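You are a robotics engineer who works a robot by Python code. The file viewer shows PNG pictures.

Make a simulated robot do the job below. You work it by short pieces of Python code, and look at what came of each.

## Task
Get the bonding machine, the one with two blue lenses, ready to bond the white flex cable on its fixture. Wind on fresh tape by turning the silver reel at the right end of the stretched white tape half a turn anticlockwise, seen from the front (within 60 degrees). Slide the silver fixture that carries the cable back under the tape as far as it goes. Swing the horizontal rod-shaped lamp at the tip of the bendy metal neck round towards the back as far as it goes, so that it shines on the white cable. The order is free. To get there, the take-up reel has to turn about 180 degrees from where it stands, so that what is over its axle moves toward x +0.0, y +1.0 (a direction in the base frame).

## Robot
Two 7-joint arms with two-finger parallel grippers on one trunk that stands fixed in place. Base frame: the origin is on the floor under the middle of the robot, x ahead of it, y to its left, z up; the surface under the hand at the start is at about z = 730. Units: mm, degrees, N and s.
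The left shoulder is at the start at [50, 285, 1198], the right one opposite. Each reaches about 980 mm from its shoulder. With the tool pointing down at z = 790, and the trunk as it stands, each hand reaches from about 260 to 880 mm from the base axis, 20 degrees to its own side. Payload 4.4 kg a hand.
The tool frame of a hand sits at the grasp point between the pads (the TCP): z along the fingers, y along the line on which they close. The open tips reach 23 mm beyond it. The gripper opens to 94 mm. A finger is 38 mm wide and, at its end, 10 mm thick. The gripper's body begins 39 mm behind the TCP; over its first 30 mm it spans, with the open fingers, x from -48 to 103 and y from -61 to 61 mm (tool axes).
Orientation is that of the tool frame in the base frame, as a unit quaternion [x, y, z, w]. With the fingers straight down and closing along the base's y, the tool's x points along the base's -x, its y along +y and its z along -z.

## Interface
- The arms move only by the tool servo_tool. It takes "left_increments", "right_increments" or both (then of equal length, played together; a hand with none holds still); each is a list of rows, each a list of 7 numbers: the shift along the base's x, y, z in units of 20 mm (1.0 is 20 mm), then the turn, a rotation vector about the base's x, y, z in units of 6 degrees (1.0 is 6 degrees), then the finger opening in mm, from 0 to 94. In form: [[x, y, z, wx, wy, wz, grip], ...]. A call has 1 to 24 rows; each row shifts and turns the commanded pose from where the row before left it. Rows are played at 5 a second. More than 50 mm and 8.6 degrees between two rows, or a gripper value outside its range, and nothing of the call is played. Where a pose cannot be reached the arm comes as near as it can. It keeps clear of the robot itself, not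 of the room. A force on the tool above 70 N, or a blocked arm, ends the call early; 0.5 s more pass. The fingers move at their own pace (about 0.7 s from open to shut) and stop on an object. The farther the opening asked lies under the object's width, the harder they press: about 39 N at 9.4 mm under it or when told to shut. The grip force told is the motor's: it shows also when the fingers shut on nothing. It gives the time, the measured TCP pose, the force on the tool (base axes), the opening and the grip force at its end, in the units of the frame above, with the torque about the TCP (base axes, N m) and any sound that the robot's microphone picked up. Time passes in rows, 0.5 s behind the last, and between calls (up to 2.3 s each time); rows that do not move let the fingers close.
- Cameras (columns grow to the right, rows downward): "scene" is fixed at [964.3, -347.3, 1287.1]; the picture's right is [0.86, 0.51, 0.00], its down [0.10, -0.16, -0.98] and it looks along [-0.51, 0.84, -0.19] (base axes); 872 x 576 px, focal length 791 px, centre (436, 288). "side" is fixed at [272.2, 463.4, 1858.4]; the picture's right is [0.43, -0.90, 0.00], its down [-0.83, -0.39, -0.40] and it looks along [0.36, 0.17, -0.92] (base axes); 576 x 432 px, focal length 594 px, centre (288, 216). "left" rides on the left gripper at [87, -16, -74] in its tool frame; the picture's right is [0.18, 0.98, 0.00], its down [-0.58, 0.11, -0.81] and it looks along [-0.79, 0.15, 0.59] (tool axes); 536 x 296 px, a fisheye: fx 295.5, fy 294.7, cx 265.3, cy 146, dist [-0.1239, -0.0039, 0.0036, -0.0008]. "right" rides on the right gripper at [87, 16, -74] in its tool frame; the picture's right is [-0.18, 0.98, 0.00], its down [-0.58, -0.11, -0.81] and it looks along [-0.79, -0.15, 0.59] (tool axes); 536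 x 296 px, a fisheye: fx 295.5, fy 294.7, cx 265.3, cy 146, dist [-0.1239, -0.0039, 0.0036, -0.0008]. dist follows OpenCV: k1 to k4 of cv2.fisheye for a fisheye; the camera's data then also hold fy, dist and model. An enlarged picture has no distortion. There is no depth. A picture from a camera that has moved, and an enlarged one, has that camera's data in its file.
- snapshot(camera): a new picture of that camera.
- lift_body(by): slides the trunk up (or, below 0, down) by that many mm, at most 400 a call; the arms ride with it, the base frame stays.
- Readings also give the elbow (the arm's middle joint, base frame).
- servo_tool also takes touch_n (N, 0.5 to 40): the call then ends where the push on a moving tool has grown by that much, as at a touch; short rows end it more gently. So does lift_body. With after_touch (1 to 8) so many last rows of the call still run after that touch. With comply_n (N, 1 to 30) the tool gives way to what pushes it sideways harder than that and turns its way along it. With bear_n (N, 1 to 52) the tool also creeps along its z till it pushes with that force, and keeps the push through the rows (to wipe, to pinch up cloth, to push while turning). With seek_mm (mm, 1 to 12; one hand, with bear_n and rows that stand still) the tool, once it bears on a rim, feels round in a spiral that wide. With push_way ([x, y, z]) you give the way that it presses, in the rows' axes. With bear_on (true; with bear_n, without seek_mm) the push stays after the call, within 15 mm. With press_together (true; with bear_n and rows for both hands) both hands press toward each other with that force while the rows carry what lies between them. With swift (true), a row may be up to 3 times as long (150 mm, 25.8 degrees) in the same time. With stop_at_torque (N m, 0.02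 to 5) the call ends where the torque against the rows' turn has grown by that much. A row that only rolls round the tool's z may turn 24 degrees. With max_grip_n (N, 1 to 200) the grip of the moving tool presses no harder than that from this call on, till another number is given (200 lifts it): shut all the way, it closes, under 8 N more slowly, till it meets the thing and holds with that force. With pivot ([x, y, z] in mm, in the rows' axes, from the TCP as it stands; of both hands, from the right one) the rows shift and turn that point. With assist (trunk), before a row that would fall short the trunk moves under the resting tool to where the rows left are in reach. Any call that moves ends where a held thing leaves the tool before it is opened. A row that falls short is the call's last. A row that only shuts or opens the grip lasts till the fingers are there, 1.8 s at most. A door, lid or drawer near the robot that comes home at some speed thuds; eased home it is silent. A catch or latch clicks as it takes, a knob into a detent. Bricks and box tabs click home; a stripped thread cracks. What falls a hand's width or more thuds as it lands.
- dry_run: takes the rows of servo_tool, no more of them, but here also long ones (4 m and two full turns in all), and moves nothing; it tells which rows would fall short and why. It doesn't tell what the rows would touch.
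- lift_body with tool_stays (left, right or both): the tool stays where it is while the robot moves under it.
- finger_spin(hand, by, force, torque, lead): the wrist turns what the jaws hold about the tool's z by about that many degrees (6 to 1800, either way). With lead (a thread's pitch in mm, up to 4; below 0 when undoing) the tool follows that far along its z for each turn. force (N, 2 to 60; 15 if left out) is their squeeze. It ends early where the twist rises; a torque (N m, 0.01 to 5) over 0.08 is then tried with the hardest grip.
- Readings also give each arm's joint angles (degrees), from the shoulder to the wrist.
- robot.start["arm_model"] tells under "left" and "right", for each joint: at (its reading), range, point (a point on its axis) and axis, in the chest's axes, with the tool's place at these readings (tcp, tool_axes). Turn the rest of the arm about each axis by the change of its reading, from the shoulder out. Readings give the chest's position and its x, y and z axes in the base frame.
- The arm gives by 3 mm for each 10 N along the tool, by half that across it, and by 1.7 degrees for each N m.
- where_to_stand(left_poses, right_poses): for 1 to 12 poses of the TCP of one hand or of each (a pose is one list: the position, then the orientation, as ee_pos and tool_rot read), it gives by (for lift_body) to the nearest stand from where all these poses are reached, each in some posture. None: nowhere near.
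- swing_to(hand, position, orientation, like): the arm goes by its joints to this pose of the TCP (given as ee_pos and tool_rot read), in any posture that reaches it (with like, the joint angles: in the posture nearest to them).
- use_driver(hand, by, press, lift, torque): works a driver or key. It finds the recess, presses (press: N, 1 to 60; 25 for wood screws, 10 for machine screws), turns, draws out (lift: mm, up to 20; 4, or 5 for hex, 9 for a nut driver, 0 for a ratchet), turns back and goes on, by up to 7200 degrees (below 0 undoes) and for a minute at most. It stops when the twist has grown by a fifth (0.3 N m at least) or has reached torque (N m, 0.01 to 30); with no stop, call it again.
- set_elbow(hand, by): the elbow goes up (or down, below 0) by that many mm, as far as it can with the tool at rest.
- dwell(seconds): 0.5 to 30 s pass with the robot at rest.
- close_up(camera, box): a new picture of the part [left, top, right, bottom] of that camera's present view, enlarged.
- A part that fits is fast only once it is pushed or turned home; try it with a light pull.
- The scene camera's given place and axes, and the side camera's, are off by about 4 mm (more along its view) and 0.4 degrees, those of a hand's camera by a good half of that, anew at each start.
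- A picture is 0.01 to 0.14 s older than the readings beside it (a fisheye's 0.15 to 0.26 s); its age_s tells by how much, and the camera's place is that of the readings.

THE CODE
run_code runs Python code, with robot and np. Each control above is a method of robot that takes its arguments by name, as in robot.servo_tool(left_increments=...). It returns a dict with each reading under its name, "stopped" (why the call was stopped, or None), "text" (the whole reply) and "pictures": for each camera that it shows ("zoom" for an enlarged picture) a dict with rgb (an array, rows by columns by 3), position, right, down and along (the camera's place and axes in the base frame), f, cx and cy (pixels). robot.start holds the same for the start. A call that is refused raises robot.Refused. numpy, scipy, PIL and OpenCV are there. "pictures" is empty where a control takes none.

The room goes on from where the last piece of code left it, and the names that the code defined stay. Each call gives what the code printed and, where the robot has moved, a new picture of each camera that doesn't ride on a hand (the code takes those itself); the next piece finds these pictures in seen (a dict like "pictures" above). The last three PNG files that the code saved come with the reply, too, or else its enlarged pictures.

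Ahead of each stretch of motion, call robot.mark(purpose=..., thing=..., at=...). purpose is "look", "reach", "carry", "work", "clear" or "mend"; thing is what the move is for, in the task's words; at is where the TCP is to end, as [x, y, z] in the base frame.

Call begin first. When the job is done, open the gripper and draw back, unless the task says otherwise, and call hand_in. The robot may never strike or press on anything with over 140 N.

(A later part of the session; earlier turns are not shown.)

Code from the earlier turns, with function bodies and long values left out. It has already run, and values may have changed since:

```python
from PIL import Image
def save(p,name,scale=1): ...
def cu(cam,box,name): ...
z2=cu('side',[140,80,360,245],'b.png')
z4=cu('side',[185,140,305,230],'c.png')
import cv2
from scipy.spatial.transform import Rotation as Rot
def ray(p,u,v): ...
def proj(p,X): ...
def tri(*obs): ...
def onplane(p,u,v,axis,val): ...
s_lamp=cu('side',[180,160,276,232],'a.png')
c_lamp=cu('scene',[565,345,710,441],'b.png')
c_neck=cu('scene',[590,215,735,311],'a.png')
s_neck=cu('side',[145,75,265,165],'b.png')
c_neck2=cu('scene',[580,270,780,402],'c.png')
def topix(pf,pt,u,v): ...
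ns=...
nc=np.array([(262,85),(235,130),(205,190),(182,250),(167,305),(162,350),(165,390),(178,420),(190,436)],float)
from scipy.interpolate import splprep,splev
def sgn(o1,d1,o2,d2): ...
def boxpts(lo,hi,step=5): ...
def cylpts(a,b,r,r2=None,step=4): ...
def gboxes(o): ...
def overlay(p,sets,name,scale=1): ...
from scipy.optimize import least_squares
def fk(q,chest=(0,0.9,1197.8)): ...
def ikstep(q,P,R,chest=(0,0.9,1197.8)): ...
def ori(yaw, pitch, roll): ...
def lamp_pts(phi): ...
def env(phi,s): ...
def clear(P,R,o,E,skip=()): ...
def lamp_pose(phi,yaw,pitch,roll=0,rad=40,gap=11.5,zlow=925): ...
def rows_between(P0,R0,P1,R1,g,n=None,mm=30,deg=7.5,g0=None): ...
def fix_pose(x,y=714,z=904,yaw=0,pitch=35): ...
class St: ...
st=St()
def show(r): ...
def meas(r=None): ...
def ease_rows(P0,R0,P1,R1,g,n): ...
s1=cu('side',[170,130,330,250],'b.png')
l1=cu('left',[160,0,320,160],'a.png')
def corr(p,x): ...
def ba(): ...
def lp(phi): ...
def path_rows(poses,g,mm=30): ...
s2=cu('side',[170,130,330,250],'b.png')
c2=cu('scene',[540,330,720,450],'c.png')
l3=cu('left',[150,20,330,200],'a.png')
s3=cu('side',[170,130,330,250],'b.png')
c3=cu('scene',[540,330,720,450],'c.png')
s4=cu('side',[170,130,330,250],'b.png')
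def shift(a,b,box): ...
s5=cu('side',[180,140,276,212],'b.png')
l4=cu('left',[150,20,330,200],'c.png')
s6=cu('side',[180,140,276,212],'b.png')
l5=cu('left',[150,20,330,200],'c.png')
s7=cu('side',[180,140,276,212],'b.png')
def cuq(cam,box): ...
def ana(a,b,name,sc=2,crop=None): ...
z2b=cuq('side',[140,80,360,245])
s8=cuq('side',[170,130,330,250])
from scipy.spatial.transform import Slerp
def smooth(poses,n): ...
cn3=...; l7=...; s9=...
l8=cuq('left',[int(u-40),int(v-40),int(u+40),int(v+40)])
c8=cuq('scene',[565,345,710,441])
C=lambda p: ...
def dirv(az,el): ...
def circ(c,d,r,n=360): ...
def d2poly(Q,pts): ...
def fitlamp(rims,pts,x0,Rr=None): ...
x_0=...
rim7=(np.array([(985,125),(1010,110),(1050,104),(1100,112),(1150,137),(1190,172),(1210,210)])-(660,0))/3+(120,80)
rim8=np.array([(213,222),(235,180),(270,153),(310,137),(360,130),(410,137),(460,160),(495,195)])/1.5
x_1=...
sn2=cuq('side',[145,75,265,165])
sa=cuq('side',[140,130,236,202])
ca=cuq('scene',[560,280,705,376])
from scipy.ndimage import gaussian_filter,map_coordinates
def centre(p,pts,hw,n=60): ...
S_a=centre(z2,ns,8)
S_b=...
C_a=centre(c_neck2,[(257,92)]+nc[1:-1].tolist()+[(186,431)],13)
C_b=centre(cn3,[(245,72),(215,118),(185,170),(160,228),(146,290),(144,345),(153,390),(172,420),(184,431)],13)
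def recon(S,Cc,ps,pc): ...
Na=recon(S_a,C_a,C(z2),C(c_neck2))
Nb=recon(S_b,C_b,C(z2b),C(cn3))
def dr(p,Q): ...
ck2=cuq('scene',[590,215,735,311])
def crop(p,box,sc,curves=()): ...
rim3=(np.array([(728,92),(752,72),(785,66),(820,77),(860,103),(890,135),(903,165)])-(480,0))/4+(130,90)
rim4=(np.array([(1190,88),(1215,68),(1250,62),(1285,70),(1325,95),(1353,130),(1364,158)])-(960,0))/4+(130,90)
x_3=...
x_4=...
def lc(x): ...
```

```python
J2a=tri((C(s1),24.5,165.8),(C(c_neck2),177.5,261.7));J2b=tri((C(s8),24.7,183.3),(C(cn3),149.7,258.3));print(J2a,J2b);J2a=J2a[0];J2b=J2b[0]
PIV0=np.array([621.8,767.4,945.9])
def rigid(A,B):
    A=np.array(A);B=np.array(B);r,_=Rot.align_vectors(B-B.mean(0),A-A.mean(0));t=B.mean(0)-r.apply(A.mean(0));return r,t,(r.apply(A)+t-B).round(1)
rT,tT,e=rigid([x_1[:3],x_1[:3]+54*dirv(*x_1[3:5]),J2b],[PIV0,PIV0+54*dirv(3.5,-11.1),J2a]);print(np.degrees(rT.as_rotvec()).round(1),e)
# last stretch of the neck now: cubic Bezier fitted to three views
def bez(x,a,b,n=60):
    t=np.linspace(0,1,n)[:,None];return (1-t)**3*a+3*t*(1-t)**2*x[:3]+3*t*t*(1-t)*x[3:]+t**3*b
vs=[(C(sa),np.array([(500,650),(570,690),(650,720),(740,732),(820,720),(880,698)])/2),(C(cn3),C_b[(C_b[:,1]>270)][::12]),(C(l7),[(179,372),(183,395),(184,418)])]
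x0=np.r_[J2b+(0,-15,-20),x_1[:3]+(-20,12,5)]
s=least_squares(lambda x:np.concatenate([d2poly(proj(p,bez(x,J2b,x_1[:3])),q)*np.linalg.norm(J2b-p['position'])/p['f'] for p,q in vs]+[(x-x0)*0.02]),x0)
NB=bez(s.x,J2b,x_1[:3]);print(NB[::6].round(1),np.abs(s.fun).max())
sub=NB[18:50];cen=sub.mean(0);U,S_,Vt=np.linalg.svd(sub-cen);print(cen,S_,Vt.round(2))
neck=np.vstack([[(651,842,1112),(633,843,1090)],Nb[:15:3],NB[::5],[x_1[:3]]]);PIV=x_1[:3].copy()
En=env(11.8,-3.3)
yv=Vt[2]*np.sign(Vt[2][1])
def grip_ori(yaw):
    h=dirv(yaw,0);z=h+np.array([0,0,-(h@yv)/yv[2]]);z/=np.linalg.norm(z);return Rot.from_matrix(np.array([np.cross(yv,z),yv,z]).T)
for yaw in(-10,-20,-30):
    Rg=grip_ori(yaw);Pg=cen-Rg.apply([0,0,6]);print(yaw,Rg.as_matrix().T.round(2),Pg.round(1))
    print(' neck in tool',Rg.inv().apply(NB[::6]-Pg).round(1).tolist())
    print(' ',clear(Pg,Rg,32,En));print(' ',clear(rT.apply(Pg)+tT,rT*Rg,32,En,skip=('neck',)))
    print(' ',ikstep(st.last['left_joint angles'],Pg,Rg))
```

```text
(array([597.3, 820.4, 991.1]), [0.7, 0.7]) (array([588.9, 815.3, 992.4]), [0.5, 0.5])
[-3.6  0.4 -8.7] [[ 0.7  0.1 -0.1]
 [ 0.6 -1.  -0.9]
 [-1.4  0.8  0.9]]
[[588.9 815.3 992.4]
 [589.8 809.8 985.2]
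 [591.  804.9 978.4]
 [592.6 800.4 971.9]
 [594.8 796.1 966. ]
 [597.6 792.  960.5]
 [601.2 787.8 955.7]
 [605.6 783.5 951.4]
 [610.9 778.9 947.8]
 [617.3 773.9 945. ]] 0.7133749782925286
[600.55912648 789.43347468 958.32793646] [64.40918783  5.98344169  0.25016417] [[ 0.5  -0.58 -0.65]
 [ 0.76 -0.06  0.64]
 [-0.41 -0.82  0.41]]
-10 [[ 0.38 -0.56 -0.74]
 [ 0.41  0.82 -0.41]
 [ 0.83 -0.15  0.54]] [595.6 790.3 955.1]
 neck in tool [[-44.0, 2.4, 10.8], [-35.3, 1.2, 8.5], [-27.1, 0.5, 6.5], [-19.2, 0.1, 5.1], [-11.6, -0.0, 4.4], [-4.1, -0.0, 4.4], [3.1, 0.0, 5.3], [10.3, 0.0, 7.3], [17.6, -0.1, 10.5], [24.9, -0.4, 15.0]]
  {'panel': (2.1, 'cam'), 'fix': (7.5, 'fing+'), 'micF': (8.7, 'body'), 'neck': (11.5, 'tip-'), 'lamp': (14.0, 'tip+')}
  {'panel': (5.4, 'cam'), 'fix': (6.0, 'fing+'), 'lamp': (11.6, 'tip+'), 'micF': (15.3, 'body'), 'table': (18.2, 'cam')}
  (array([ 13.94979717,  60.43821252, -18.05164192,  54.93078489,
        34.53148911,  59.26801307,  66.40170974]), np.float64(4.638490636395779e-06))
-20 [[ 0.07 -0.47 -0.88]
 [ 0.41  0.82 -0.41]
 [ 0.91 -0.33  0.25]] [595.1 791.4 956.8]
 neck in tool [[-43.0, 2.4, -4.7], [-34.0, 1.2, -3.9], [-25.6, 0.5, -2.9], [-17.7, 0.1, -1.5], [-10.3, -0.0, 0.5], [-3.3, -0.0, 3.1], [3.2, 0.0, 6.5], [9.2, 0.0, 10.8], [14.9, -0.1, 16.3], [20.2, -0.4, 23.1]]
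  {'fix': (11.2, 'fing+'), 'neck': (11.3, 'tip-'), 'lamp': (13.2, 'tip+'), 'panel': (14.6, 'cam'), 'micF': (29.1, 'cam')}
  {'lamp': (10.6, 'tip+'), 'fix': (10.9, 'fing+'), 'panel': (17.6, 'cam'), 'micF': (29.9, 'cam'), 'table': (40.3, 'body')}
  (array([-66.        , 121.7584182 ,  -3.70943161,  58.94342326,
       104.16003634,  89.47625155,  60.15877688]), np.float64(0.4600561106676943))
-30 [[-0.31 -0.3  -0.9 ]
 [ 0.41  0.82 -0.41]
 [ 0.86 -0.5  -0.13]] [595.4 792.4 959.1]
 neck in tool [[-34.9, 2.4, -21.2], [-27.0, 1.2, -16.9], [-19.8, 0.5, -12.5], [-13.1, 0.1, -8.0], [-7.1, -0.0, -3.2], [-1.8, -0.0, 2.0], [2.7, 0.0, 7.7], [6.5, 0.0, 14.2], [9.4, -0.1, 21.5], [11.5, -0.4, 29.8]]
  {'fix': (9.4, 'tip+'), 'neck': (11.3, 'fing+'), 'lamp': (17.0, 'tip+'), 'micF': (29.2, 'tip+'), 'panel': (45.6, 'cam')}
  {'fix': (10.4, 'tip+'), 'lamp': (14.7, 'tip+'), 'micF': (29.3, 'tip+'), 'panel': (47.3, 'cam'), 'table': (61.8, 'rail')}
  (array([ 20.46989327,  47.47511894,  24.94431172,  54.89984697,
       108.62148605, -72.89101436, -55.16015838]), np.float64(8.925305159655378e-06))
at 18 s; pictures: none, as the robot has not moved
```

```python
z4b=cuq('side',[185,140,305,230]);ana(z4,z4b,'a.png',4,(90,20,330,250))
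for nm,bx in (('pad',(195,55,275,125)),('corner',(112,185,135,215)),('plate',(330,30,450,130)),('panel',(120,25,175,70)),('fixture corner',(50,235,120,320))):
    try:print(nm,shift(z4,z4b,bx))
    except Exception as ex:print(nm,'fail')
res=[]
for i in (15,22,30,38,44):
    t=NB[min(i+10,59)]-NB[max(i-10,0)];t/=np.linalg.norm(t)
    for yaw in(-15,0,15,30):
        for pitch in(0,15,30):
            z=dirv(yaw,-pitch);y=np.cross(z,t);y/=np.linalg.norm(y);Rg=Rot.from_matrix(np.array([np.cross(y,z),y,z]).T);Pg=NB[i]-z*8
            T=Rg.inv().apply(NB-Pg);m=(abs(T[:,0])<18)&(T[:,2]<22)
            c=clear(Pg,Rg,30,En)
            print(i,yaw,pitch,'turn',round(np.degrees((Rg*st.R.inv()).magnitude())),'bow',np.ptp(T[m,1]).round(1),'idx',np.where(m)[0][[0,-1]],'z',T[m,2][[0,-1]].round(0),list(c.items())[:2])
```

```text
pad (array([-0.34,  0.84], dtype=float32), 0.873)
corner (array([-1.46,  0.01], dtype=float32), 0.891)
plate (array([ 0.21, -0.35], dtype=float32), 0.879)
panel (array([-1.06,  0.22], dtype=float32), 0.968)
fixture corner (array([1.42, 0.69], dtype=float32), 0.655)
15 -15 0 turn 72 bow 0.4 idx [ 2 30] z [ 3. 16.] [('neck', (10.1, 'tip+')), ('fix', (28.4, 'tip+'))]
15 -15 15 turn 64 bow 0.4 idx [ 1 32] z [-2. 22.] [('neck', (10.2, 'tip-')), ('fix', (26.7, 'tip+'))]
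15 -15 30 turn 56 bow 0.4 idx [ 0 29] z [-6. 22.] [('neck', (9.9, 'fing-')), ('fix', (30.0, 'tip+'))]
15 0 0 turn 64 bow 0.2 idx [ 3 29] z [ 6. 13.] [('neck', (10.4, 'tip-')), ('lamp', (27.6, 'tip-'))]
15 0 15 turn 55 bow 0.6 idx [ 2 31] z [ 2. 18.] [('neck', (9.9, 'tip-')), ('lamp', (27.0, 'tip-'))]
15 0 30 turn 46 bow 1.0 idx [ 1 31] z [-2. 21.] [('neck', (9.3, 'tip-')), ('lamp', (27.4, 'tip-'))]
15 15 0 turn 60 bow 0.5 idx [ 3 29] z [ 8. 11.] [('neck', (10.2, 'tip-')), ('micF', (25.1, 'cam'))]
15 15 15 turn 51 bow 0.9 idx [ 3 30] z [ 5. 15.] [('neck', (9.3, 'tip-')), ('lamp', (24.9, 'tip-'))]
15 15 30 turn 42 bow 1.4 idx [ 2 31] z [ 1. 19.] [('neck', (8.2, 'tip-')), ('lamp', (24.0, 'tip-'))]
15 30 0 turn 62 bow 0.8 idx [ 3 29] z [11.  8.] [('neck', (9.8, 'tip-')), ('micF', (26.1, 'cam'))]
15 30 15 turn 52 bow 1.0 idx [ 3 29] z [ 7. 11.] [('neck', (9.1, 'tip-')), ('lamp', (25.3, 'tip-'))]
15 30 30 turn 43 bow 1.5 idx [ 2 30] z [ 3. 15.] [('neck', (8.2, 'tip-')), ('lamp', (23.1, 'tip-'))]
22 -15 0 turn 73 bow 0.5 idx [ 8 40] z [ 1. 21.] [('neck', (10.2, 'tip-')), ('fix', (20.3, 'tip+'))]
22 -15 15 turn 64 bow 0.6 idx [ 7 37] z [-3. 21.] [('neck', (9.6, 'tip-')), ('fix', (17.9, 'tip+'))]
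22 -15 30 turn 53 bow 0.8 idx [ 4 35] z [-9. 21.] [('neck', (9.4, 'tip-')), ('fix', (22.6, 'tip+'))]
22 0 0 turn 63 bow 0.9 idx [ 9 38] z [ 4. 17.] [('neck', (9.5, 'tip-')), ('fix', (19.9, 'tip+'))]
22 0 15 turn 53 bow 1.8 idx [ 8 40] z [ 0. 22.] [('neck', (8.3, 'tip-')), ('fix', (18.4, 'tip+'))]
22 0 30 turn 43 bow 1.6 idx [ 6 37] z [-4. 21.] [('neck', (8.2, 'tip-')), ('lamp', (20.8, 'tip-'))]
22 15 0 turn 59 bow 1.2 idx [ 9 37] z [ 7. 13.] [('neck', (9.3, 'tip-')), ('lamp', (18.5, 'tip-'))]
22 15 15 turn 48 bow 1.8 idx [ 9 38] z [ 3. 17.] [('neck', (7.4, 'tip-')), ('lamp', (17.1, 'tip-'))]
22 15 30 turn 38 bow 2.9 idx [ 8 40] z [-0. 21.] [('neck', (6.0, 'tip-')), ('lamp', (16.6, 'tip-'))]
22 30 0 turn 60 bow 1.4 idx [ 9 36] z [10.  9.] [('neck', (8.5, 'tip-')), ('lamp', (20.0, 'tip-'))]
22 30 15 turn 49 bow 1.9 idx [ 9 37] z [ 6. 13.] [('neck', (7.8, 'tip-')), ('lamp', (17.4, 'tip-'))]
22 30 30 turn 39 bow 2.5 idx [ 8 38] z [ 2. 16.] [('neck', (6.6, 'tip-')), ('lamp', (15.6, 'tip-'))]
30 -15 0 turn 72 bow 0.8 idx [15 46] z [-0. 22.] [('neck', (9.6, 'tip-')), ('fix', (12.2, 'tip+'))]
30 -15 15 turn 61 bow 1.0 idx [13 43] z [-5. 21.] [('fix', (9.2, 'tip+')), ('neck', (9.4, 'fing-'))]
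30 -15 30 turn 46 bow 2.5 idx [10 42] z [-11.  21.] [('neck', (7.7, 'fing-')), ('fix', (15.5, 'tip+'))]
30 0 0 turn 61 bow 1.8 idx [16 47] z [ 2. 20.] [('neck', (8.1, 'tip-')), ('fix', (11.0, 'tip+'))]
30 0 15 turn 49 bow 1.9 idx [14 45] z [-2. 21.] [('neck', (7.5, 'tip-')), ('fix', (9.5, 'tip+'))]
30 0 30 turn 34 bow 2.8 idx [12 44] z [-7. 22.] [('neck', (7.4, 'tip-')), ('lamp', (14.0, 'tip-'))]
30 15 0 turn 56 bow 1.9 idx [16 45] z [ 5. 15.] [('neck', (7.6, 'tip-')), ('fix', (10.5, 'tip+'))]
30 15 15 turn 43 bow 3.1 idx [15 47] z [ 1. 20.] [('neck', (6.3, 'tip-')), ('lamp', (9.4, 'tip-'))]
30 15 30 turn 30 bow 3.6 idx [14 47] z [-2. 22.] [('neck', (5.6, 'tip-')), ('lamp', (9.1, 'tip-'))]
30 30 0 turn 56 bow 2.0 idx [16 44] z [ 8. 11.] [('neck', (7.3, 'tip-')), ('fix', (10.8, 'tip+'))]
30 30 15 turn 44 bow 2.7 idx [16 45] z [ 5. 14.] [('neck', (6.2, 'tip-')), ('lamp', (9.5, 'tip-'))]
30 30 30 turn 33 bow 3.4 idx [15 46] z [ 1. 17.] [('neck', (5.6, 'tip-')), ('lamp', (8.1, 'tip-'))]
38 -15 0 turn 69 bow 1.1 idx [21 51] z [-4. 22.] [('fix', (5.3, 'tip+')), ('neck', (9.4, 'fing-'))]
38 -15 15 turn 54 bow 2.7 idx [18 50] z [-9. 22.] [('fix', (2.3, 'tip+')), ('neck', (7.2, 'fing-'))]
38 -15 30 turn 31 bow 6.6 idx [13 49] z [-17.  21.] [('neck', (3.0, 'carr-')), ('fix', (8.2, 'tip+'))]
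38 0 0 turn 56 bow 2.0 idx [22 53] z [-1. 22.] [('fix', (4.1, 'tip+')), ('neck', (7.8, 'tip-'))]
38 0 15 turn 40 bow 3.2 idx [20 51] z [-5. 21.] [('fix', (1.2, 'tip+')), ('neck', (6.7, 'fing-'))]
38 0 30 turn 21 bow 5.3 idx [17 51] z [-10.  22.] [('neck', (4.3, 'fing-')), ('lamp', (7.6, 'tip-'))]
38 15 0 turn 51 bow 2.6 idx [23 53] z [ 3. 18.] [('fix', (3.8, 'tip+')), ('lamp', (5.6, 'tip-'))]
38 15 15 turn 35 bow 4.0 idx [22 55] z [-1. 22.] [('fix', (1.1, 'tip+')), ('lamp', (4.4, 'tip-'))]
38 15 30 turn 20 bow 4.3 idx [20 53] z [-5. 21.] [('lamp', (3.9, 'tip-')), ('neck', (4.6, 'tip-'))]
38 30 0 turn 52 bow 2.5 idx [24 52] z [ 6. 13.] [('micF', (3.1, 'rail')), ('fix', (3.8, 'tip+'))]
38 30 15 turn 39 bow 3.3 idx [23 53] z [ 3. 16.] [('fix', (2.2, 'tip+')), ('lamp', (5.4, 'tip-'))]
38 30 30 turn 28 bow 3.5 idx [22 53] z [-0. 18.] [('lamp', (3.8, 'tip-')), ('neck', (5.4, 'tip-'))]
44 -15 0 turn 66 bow 2.1 idx [25 55] z [-7. 21.] [('fix', (0.6, 'tip+')), ('neck', (8.5, 'fing-'))]
44 -15 15 turn 45 bow 5.1 idx [21 54] z [-14.  21.] [('fix', (-0.5, 'tip+')), ('neck', (4.2, 'fing-'))]
44 -15 30 turn 16 bow 12.5 idx [13 54] z [-24.  21.] [('neck', (-0.9, 'fing-')), ('fix', (2.2, 'tip+'))]
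44 0 0 turn 52 bow 2.7 idx [27 57] z [-3. 22.] [('fix', (1.5, 'tip+')), ('neck', (7.5, 'fing-'))]
44 0 15 turn 32 bow 4.8 idx [24 56] z [-8. 21.] [('fix', (-0.7, 'tip+')), ('neck', (4.7, 'fing-'))]
44 0 30 turn 9 bow 7.4 idx [21 56] z [-13.  22.] [('neck', (1.3, 'fing-')), ('fix', (2.7, 'tip+'))]
44 15 0 turn 46 bow 3.0 idx [29 59] z [ 1. 20.] [('fix', (0.3, 'tip+')), ('micF', (5.3, 'rail'))]
44 15 15 turn 30 bow 3.9 idx [27 59] z [-3. 22.] [('fix', (-0.4, 'tip+')), ('neck', (5.8, 'fing-'))]
44 15 30 turn 14 bow 5.2 idx [25 58] z [-7. 21.] [('fix', (0.1, 'tip+')), ('neck', (3.2, 'fing-'))]
44 30 0 turn 49 bow 2.9 idx [29 57] z [ 5. 14.] [('micF', (-7.6, 'rail')), ('fix', (0.4, 'tip+'))]
44 30 15 turn 35 bow 3.2 idx [29 58] z [ 2. 16.] [('fix', (-0.9, 'tip+')), ('micF', (0.4, 'rail'))]
44 30 30 turn 26 bow 3.8 idx [28 58] z [-1. 17.] [('fix', (-0.3, 'tip+')), ('lamp', (3.9, 'tip-'))]
at 18 s; pictures: a.png
```

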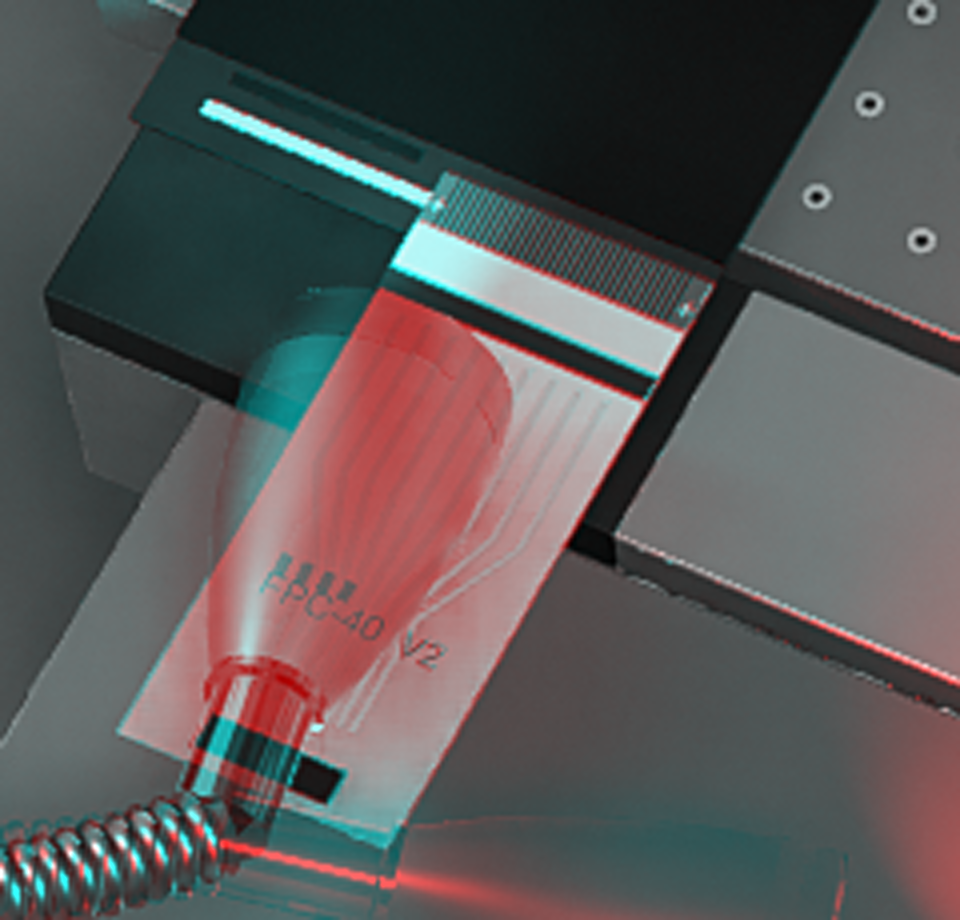

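```python
i=20;t=NB[i+13]-NB[i-13];t/=np.linalg.norm(t);z=dirv(8,-18);y=np.cross(z,t);y/=np.linalg.norm(y)
Rg=Rot.from_matrix(np.array([np.cross(y,z),y,z]).T);Pg=NB[i]-z*5
T=Rg.inv().apply(NB-Pg);m=(abs(T[:,0])<18)&(T[:,2]<22);print(T[m][::3].round(1));Pg=Pg+y*(T[m,1].max()+T[m,1].min())/2
Rm=Slerp([0,1],Rot.concatenate([st.R,Rg]))(0.35)
poses=smooth([(np.array([562,738,955.]),Rm),(Pg-z*36,Rg)],9)
ok=True
for P,R in poses:
    c=clear(P,R,30,En);print(P.round(0),list(c.items())[:2])
print(clear(Pg,Rg,30,En))
```

```text
[[-17.9  -0.8  -1.6]
 [-13.8  -0.6  -0.3]
 [ -9.8  -0.4   1. ]
 [ -6.   -0.2   2.4]
 [ -2.4  -0.1   3.9]
 [  1.2   0.    5.6]
 [  4.5   0.    7.3]
 [  7.8  -0.1   9.1]
 [ 10.9  -0.4  11.1]
 [ 13.9  -0.8  13.2]
 [ 16.7  -1.3  15.4]]
[573. 719. 922.] [('fix', (8.8, 'tip-')), ('micF', (9.5, 'fing+'))]
[569. 724. 934.] [('micF', (1.3, 'tip+')), ('fix', (19.3, 'tip-'))]
[565. 731. 946.] [('micF', (4.7, 'tip+')), ('fix', (30.0, 'tip-'))]
[562. 739. 956.] [('micF', (13.2, 'tip+')), ('neck', (30.1, 'tip-'))]
[559. 749. 964.] [('micF', (17.1, 'tip+')), ('neck', (26.3, 'tip+'))]
[558. 760. 970.] [('neck', (19.6, 'tip+')), ('micF', (20.7, 'tip+'))]
[556. 773. 976.] [('neck', (14.9, 'tip+')), ('micF', (32.1, 'tip+'))]
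[555. 786. 981.] [('neck', (13.6, 'tip+')), ('micF', (46.7, 'tip+'))]
[555. 793. 983.] [('neck', (14.1, 'tip-')), ('lamp', (51.1, 'tip-'))]
{'neck': (8.3, 'tip-'), 'lamp': (17.8, 'tip-'), 'fix': (19.8, 'tip+'), 'micF': (42.2, 'tip+'), 'lens': (66.0, 'tip-')}
at 18 s; pictures: none, as the robot has not moved
```

```python
sl=Slerp([0,1],Rot.concatenate([st.R,Rg]))
poses=smooth([(np.array([569,718,945.]),sl(0.2)),(np.array([559,750,975.]),sl(0.6)),(Pg-z*32,Rg)],9)
gs=[0,8,16,24,30,30,30,30,30];ok=True
for (P,R),g in zip(poses,gs):
    c=clear(P,R,g,En);print(P.round(0),list(c.items())[:2]);ok&=list(c.values())[0][0]>8
if ok:
    rows=path_rows(poses,0);assert len(rows)==9
    for a,g in zip(rows,gs):a[6]=g
    robot.mark(purpose='mend',thing='bendy metal neck of the lamp',at=Pg.tolist())
    r=robot.servo_tool(left_increments=rows);show(r);st.P,st.R=poses[-1]
    l9=cuq('left',[140,0,340,200]);s10=cuq('side',[140,130,260,220]);c10=cuq('scene',[540,290,720,410])
    P,R=meas();tipp=np.vstack([boxpts(*gboxes(30)[k],step=6) for k in('tip+','tip-')])
    for p,n,sc in((l9,'a.png',1.6),(s10,'b.png',1.6),(c10,'c.png',1)):
        overlay(C(p),[(NB,(255,0,0)),(Rg.apply(np.array([[x,0,zz] for x in(-19,0,19) for zz in(-20,0,23)]))+Pg,(0,255,0))],n,sc)
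```

```text
[574. 716. 923.] [('micF', (10.3, 'tip-')), ('fix', (11.0, 'tip-'))]
[571. 716. 938.] [('micF', (13.8, 'tip+')), ('fix', (19.6, 'tip-'))]
[567. 721. 951.] [('micF', (18.7, 'tip+')), ('fix', (29.9, 'tip+'))]
[563. 730. 963.] [('micF', (25.1, 'tip+')), ('neck', (35.5, 'tip+'))]
[560. 743. 972.] [('micF', (26.2, 'tip+')), ('neck', (27.5, 'tip+'))]
[558. 757. 977.] [('neck', (19.1, 'tip+')), ('micF', (27.6, 'tip+'))]
[558. 771. 980.] [('neck', (12.8, 'tip+')), ('micF', (35.1, 'tip+'))]
[558. 786. 981.] [('neck', (10.7, 'tip+')), ('micF', (47.2, 'tip+'))]
[559. 793. 982.] [('neck', (12.0, 'tip-')), ('lamp', (47.2, 'tip-'))]
stopped: None | t 20.1
   left_ee_pos [557.8, 793.6, 982.9]
   left_tool_rot [-0.339, 0.733, -0.168, 0.566]
   left_contact_force [-0.7, 0.0, 0.0]
   left_torque [0.03, 0.01, -0.03]
   left_opening 30.3
   left_grip_force 0.1
   left_joint angles [-6.4, 53.2, 27.4, 86.5, 71.0, -32.9, 21.0]
   left_elbow [39.8, 626.0, 952.1]
   left joints allow a turn about the tool's z of [360.0, -280.0]
   chest position [0.8, 0.3, 1197.5]
   []
at 20 s; pictures: scene, side, a.png, b.png, c.png
```

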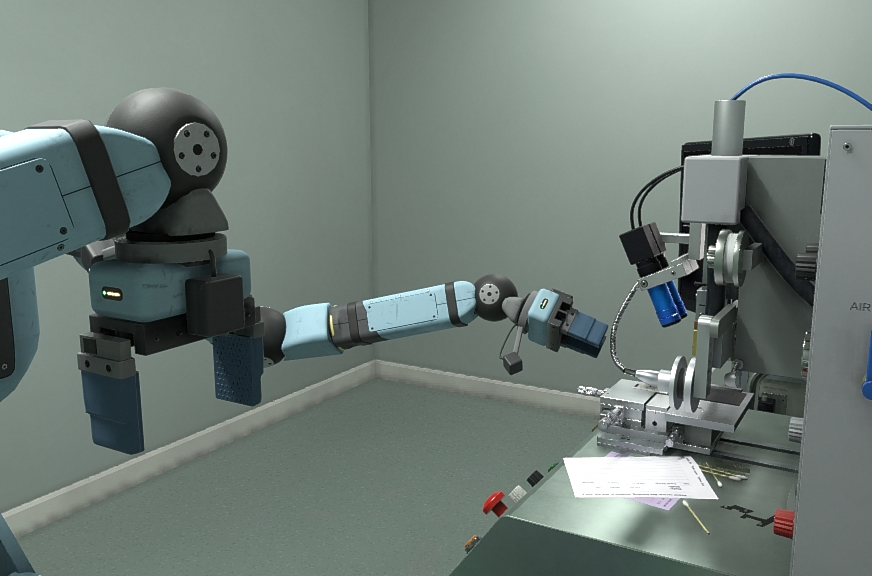

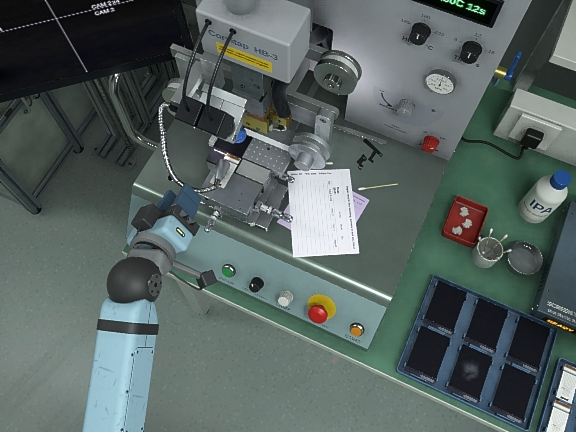

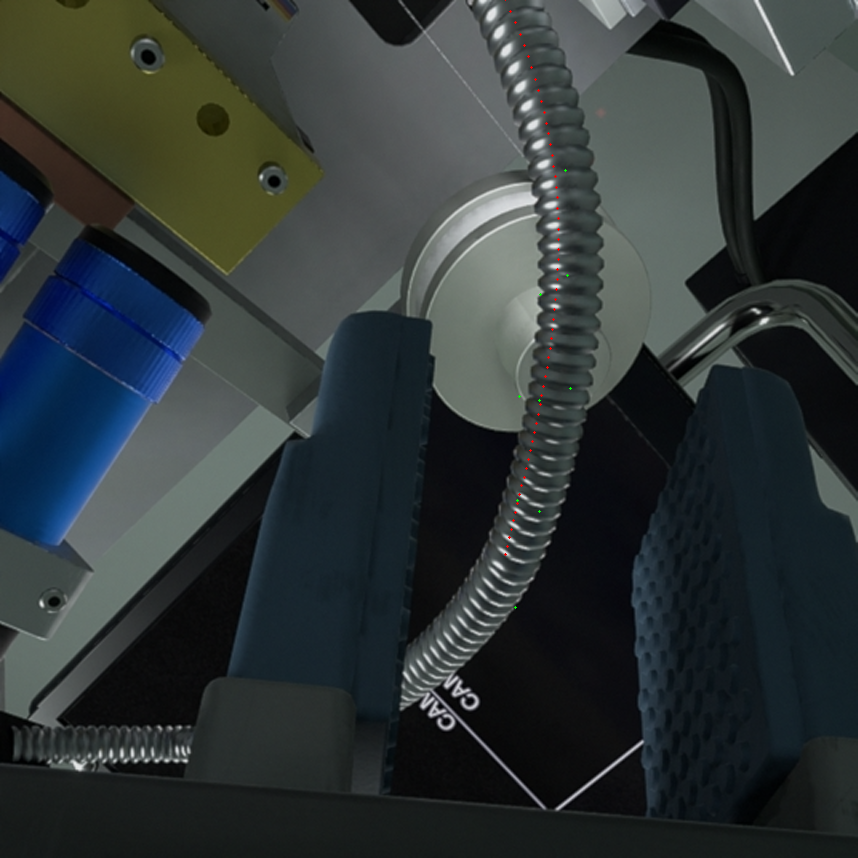

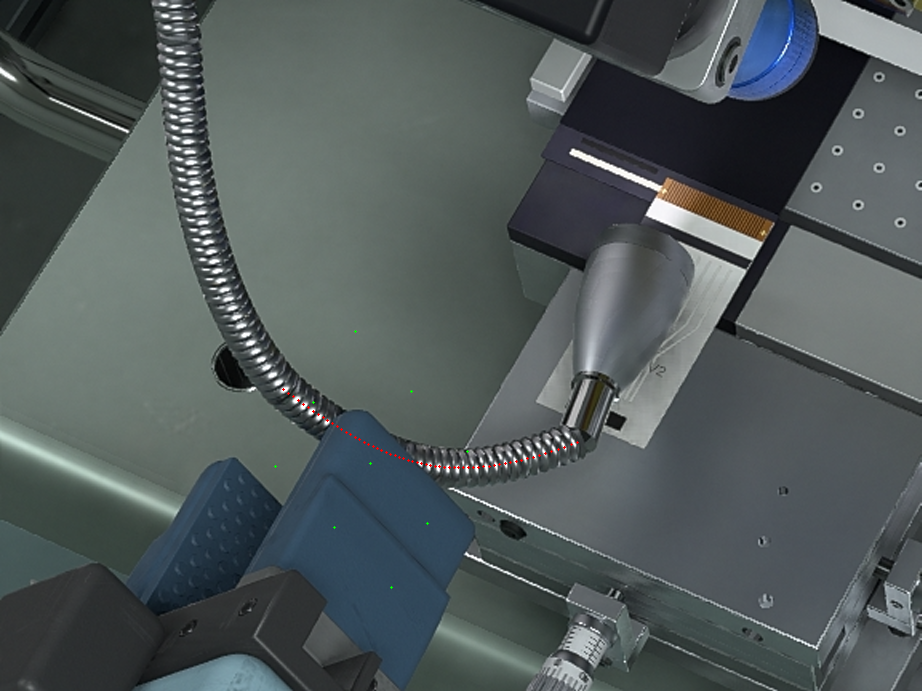

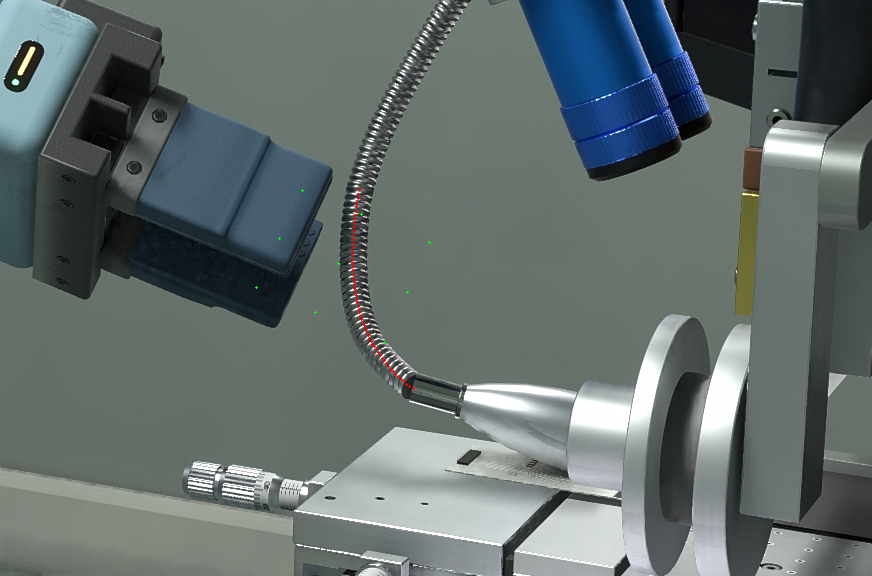

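```python
Pg2=Pg+y*1.2
poses=smooth([(Pg2,Rg)],6);rows=path_rows(poses,30)
for a,g in zip(rows,[30,28,26,24,22,22]):a[6]=g
r=robot.servo_tool(left_increments=rows);show(r);st.P,st.R=poses[-1];print(Pg2)
l10=cuq('left',[190,40,350,200])
P,R=meas()
mid=lambda yy:R.apply(np.array([[x,yy,zz] for x in(-19,19) for zz in np.linspace(-25,23,25)]))+P
overlay(C(l10),[(NB+y*1.7,(255,0,0)),(mid(11),(0,255,0)),(mid(-11),(0,255,0))],'a.png',2)
print(R.inv().apply(NB[5:38:4]+y*1.7-P).round(1))
```

```text
stopped: None | t 21.8
   left_ee_pos [588.2, 799.3, 973.6]
   left_tool_rot [-0.34, 0.733, -0.169, 0.564]
   left_contact_force [0.4, -0.5, 0.3]
   left_torque [-0.02, 0.0, 0.03]
   left_opening 21.5
   left_grip_force 0.0
   left_joint angles [0.3, 53.5, 21.3, 81.2, 71.7, -31.6, 18.9]
   left_elbow [71.7, 629.8, 953.8]
   left joints allow a turn about the tool's z of [360.0, -270.0]
   chest position [0.8, 0.3, 1197.5]
   []
[588.44076473 798.57655184 971.17557079]
[[-17.2   1.3  -1.1]
 [-11.6   1.6   0.6]
 [ -6.3   1.9   2.4]
 [ -1.4   2.1   4.3]
 [  3.4   2.2   6.4]
 [  7.9   2.2   8.7]
 [ 12.1   1.9  11.2]
 [ 16.1   1.4  14. ]
 [ 19.9   0.6  17. ]]
at 22 s; pictures: scene, side, a.png
```

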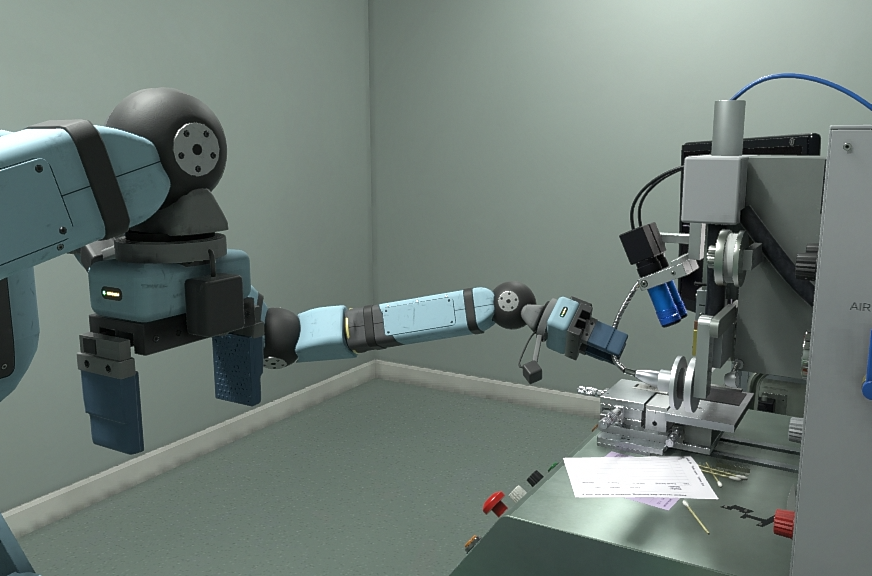

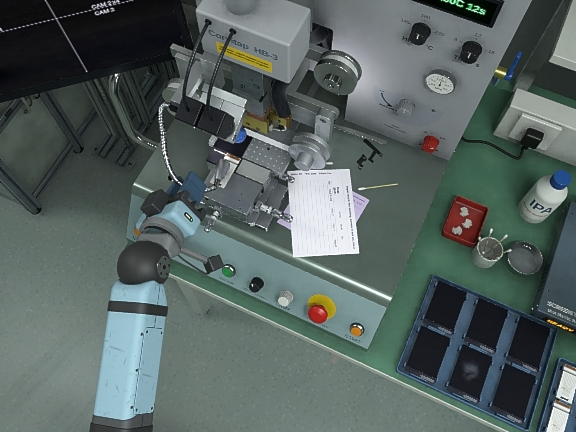

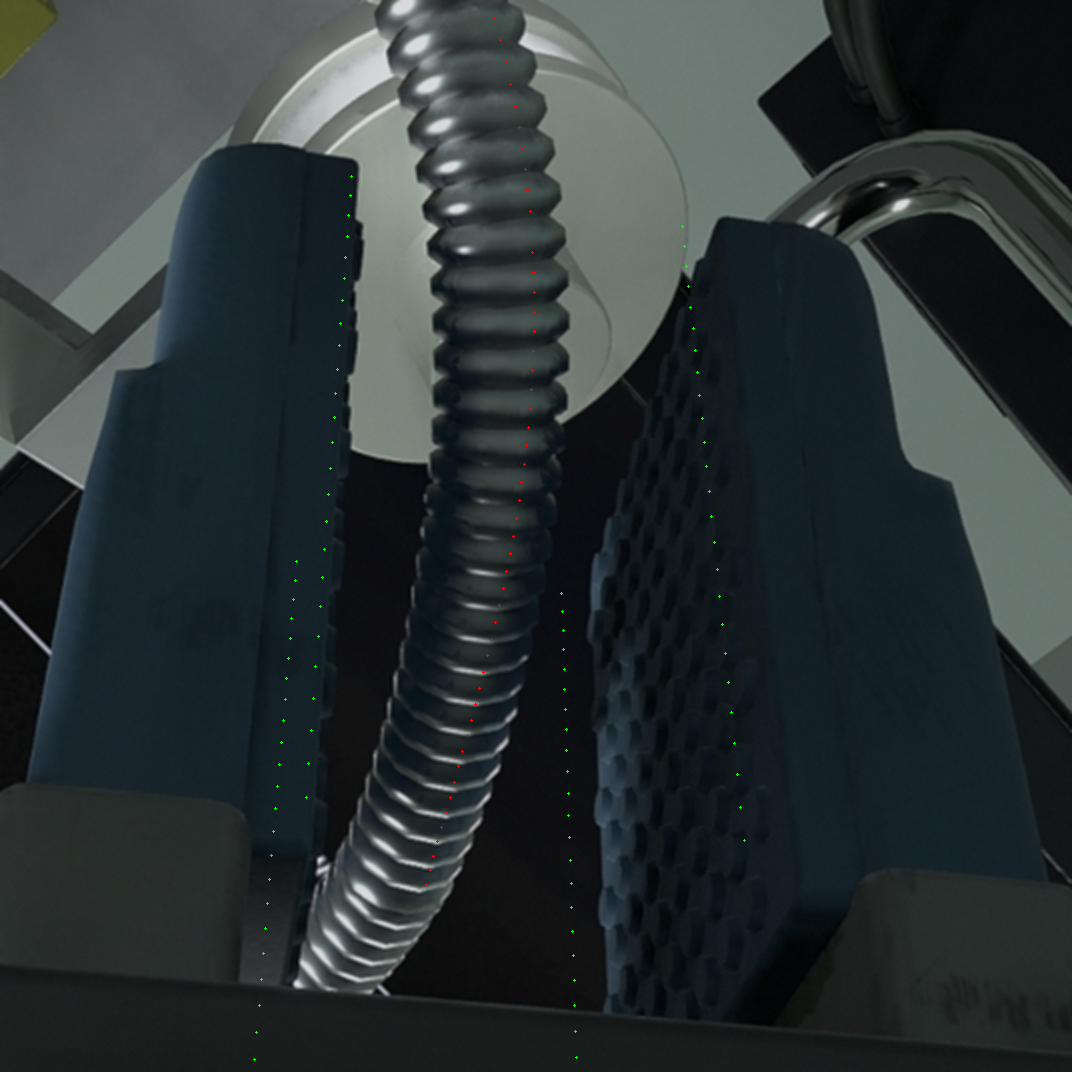

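```python
Pg3=st.P-y*2.0
rows=rows_between(st.P,st.R,Pg3,Rg,0,n=2)+[[0,0,0,0,0,0,0]]*2
r=robot.servo_tool(left_increments=rows,max_grip_n=28);show(r);st.P=Pg3
def look(tag):
    a=cuq('side',[180,140,276,212]);b=cuq('scene',[565,345,710,441]);L=robot.snapshot(camera='left')['pictures']['left'];L['cam']='left';L['R']=meas()[1]
    return a,b,L
s11,c11,L11=look('g')
xt=np.r_[PIV0,3.5,-11.1]
def ov(p,xs,name,sc=1.6):
    im=cv2.resize(p['rgb'],None,fx=sc,fy=sc,interpolation=cv2.INTER_CUBIC)
    for x,col in xs:
        for Q in lc(x):
            for u,v in proj(C(p),Q):cv2.circle(im,(int(u*sc),int(v*sc)),1,col,-1)
    Image.fromarray(im).save(name)
ov(s11,[(x_1,(255,0,0)),(xt,(0,255,0))],'a.png');ov(c11,[(x_1,(255,0,0)),(xt,(0,255,0))],'b.png',1.3);save(L11,'c.png',2)
```

```text
stopped: None | t 23.2
   left_ee_pos [588.0, 799.1, 973.2]
   left_tool_rot [-0.344, 0.727, -0.177, 0.567]
   left_contact_force [-0.3, 2.9, 2.2]
   left_mean force [-1.04, 3.08, 2.25]
   left_torque [-0.53, -0.34, 0.06]
   left_opening 11.0
   left_grip_force 24.1
   left_joint angles [0.5, 53.1, 21.5, 81.2, 72.2, -31.4, 19.1]
   left_elbow [72.5, 622.7, 951.6]
   left joints allow a turn about the tool's z of [360.0, -270.0]
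   chest position [0.5, 0.4, 1197.5]
   []
at 23 s; pictures: scene, side, a.png, b.png, c.png
```

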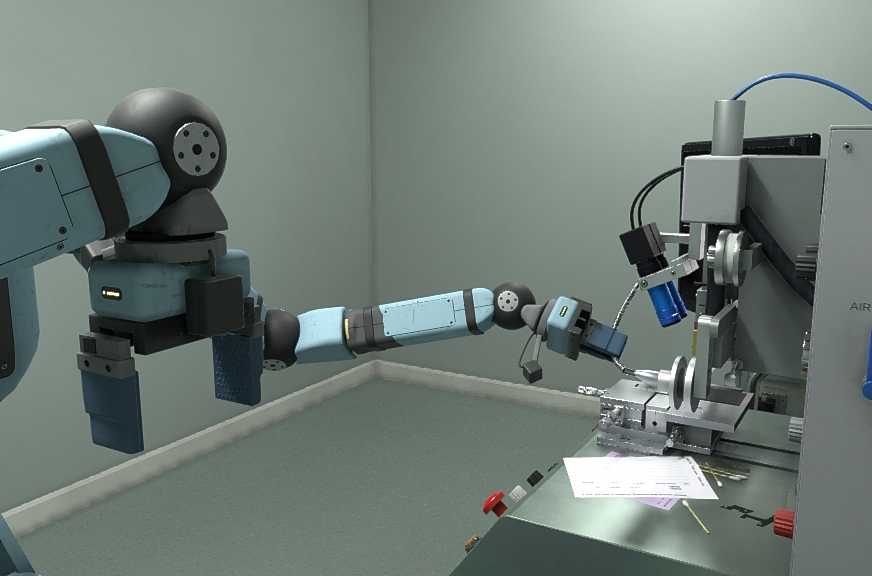

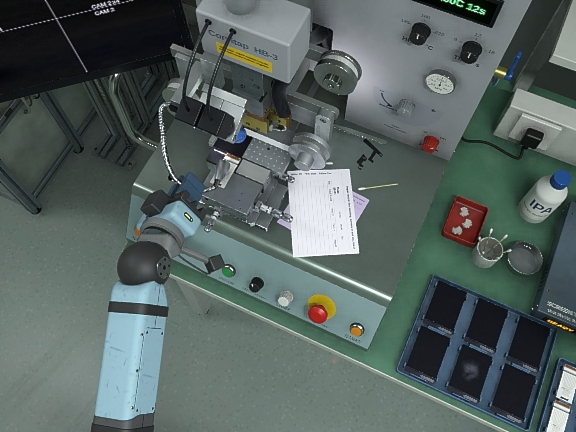

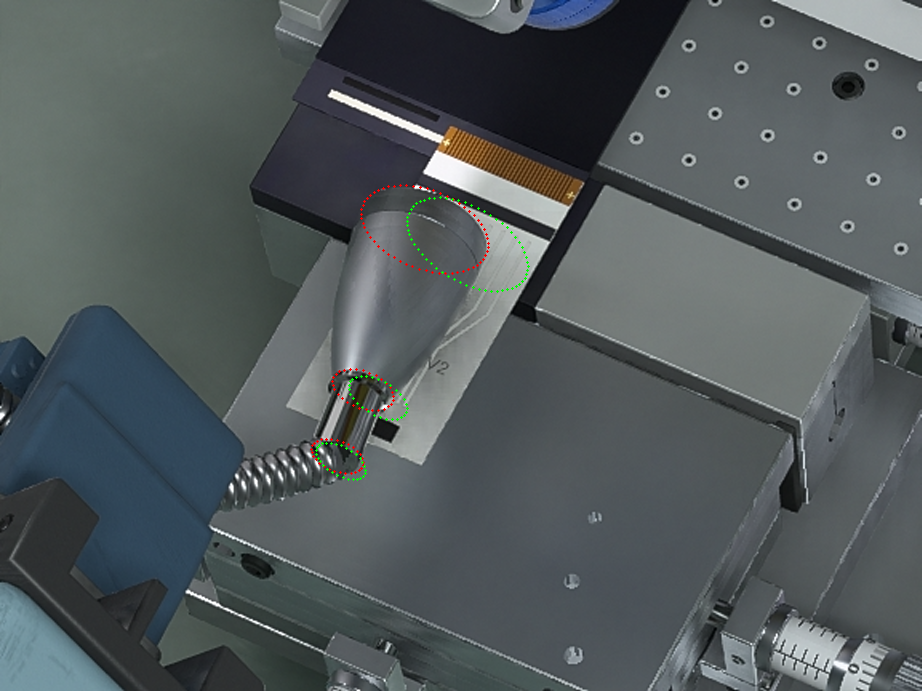

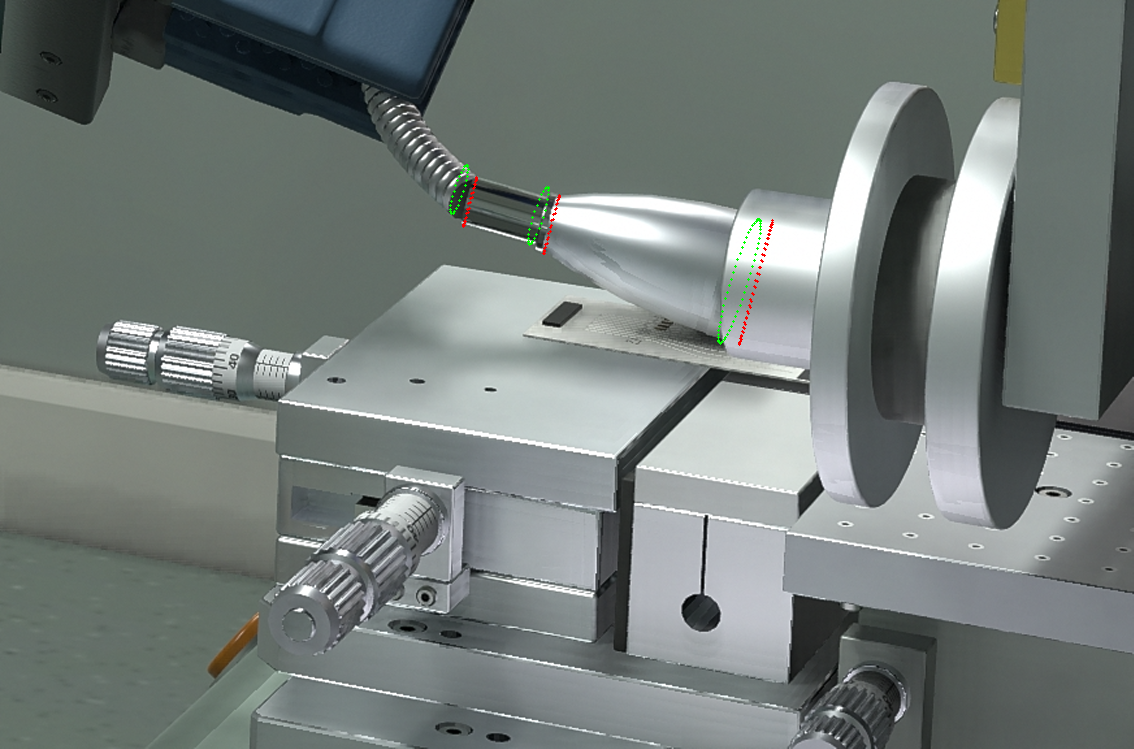

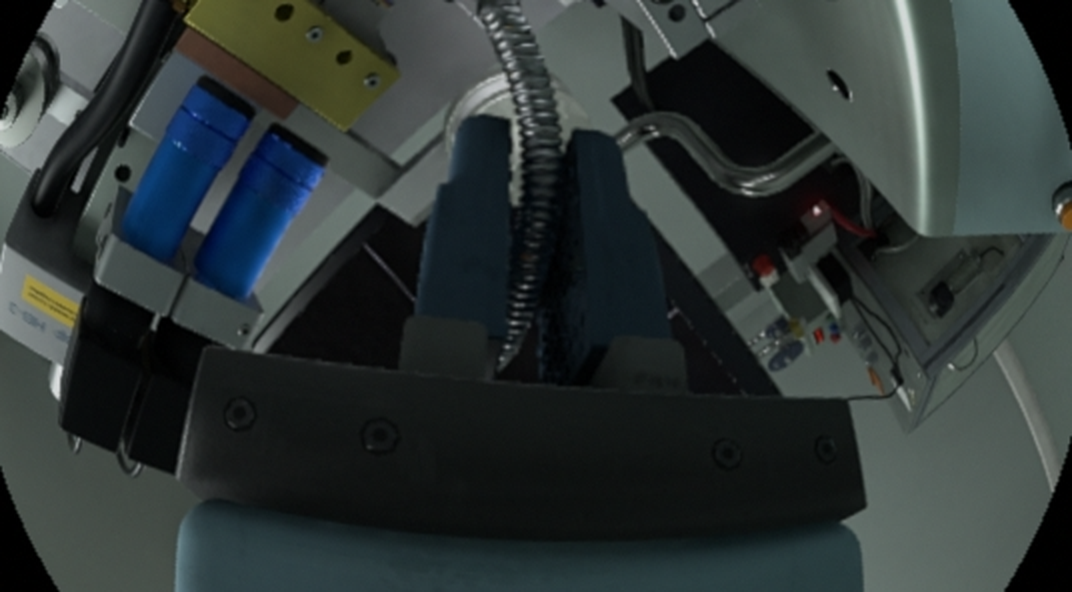

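```python
Pt=rT.apply(st.P)+tT;Rt=rT*st.R;print(Pt-st.P)
poses=smooth([(Pt,Rt)],7)
robot.mark(purpose='mend',thing='bendy metal neck of the lamp',at=Pt.tolist())
r=robot.servo_tool(left_increments=path_rows(poses,0),touch_n=15);show(r)
st.P,st.R=poses[-1] if not r['stopped'] else meas()
print(Pt,np.degrees((meas()[1]*Rt.inv()).as_rotvec()))
s12,c12,L12=look('g')
ov(s12,[(x_1,(255,0,0)),(xt,(0,255,0))],'a.png');ov(c12,[(x_1,(255,0,0)),(xt,(0,255,0))],'b.png',1.3)
z2c=cuq('side',[140,80,360,245]);cn4=cuq('scene',[580,270,780,402])
Image.fromarray(np.hstack([ana(z2,z2c,None,3,(20,30,300,330)),ana(c_neck2,cn4,None,2,(100,40,400,490))])).save('c.png')
```

```text
[4.0485809  4.90854754 0.82321323]
stopped: None | t 25.1
   left_ee_pos [590.6, 802.4, 973.1]
   left_tool_rot [-0.3, 0.75, -0.235, 0.54]
   left_contact_force [-5.0, -0.5, -0.7]
   left_torque [0.05, -0.22, 0.06]
   left_opening 10.2
   left_grip_force 22.8
   left_joint angles [4.1, 53.3, 21.7, 75.6, 89.2, -39.6, 1.7]
   left_elbow [84.9, 626.0, 953.5]
   left joints allow a turn about the tool's z of [170.0, -170.0]
   chest position [0.4, 0.4, 1197.5]
   []
[593.10428127 802.06346212 973.26401193] [ 0.09902977 -0.75115295  0.15348364]
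at 25 s; pictures: scene, side, a.png, b.png, c.png
```

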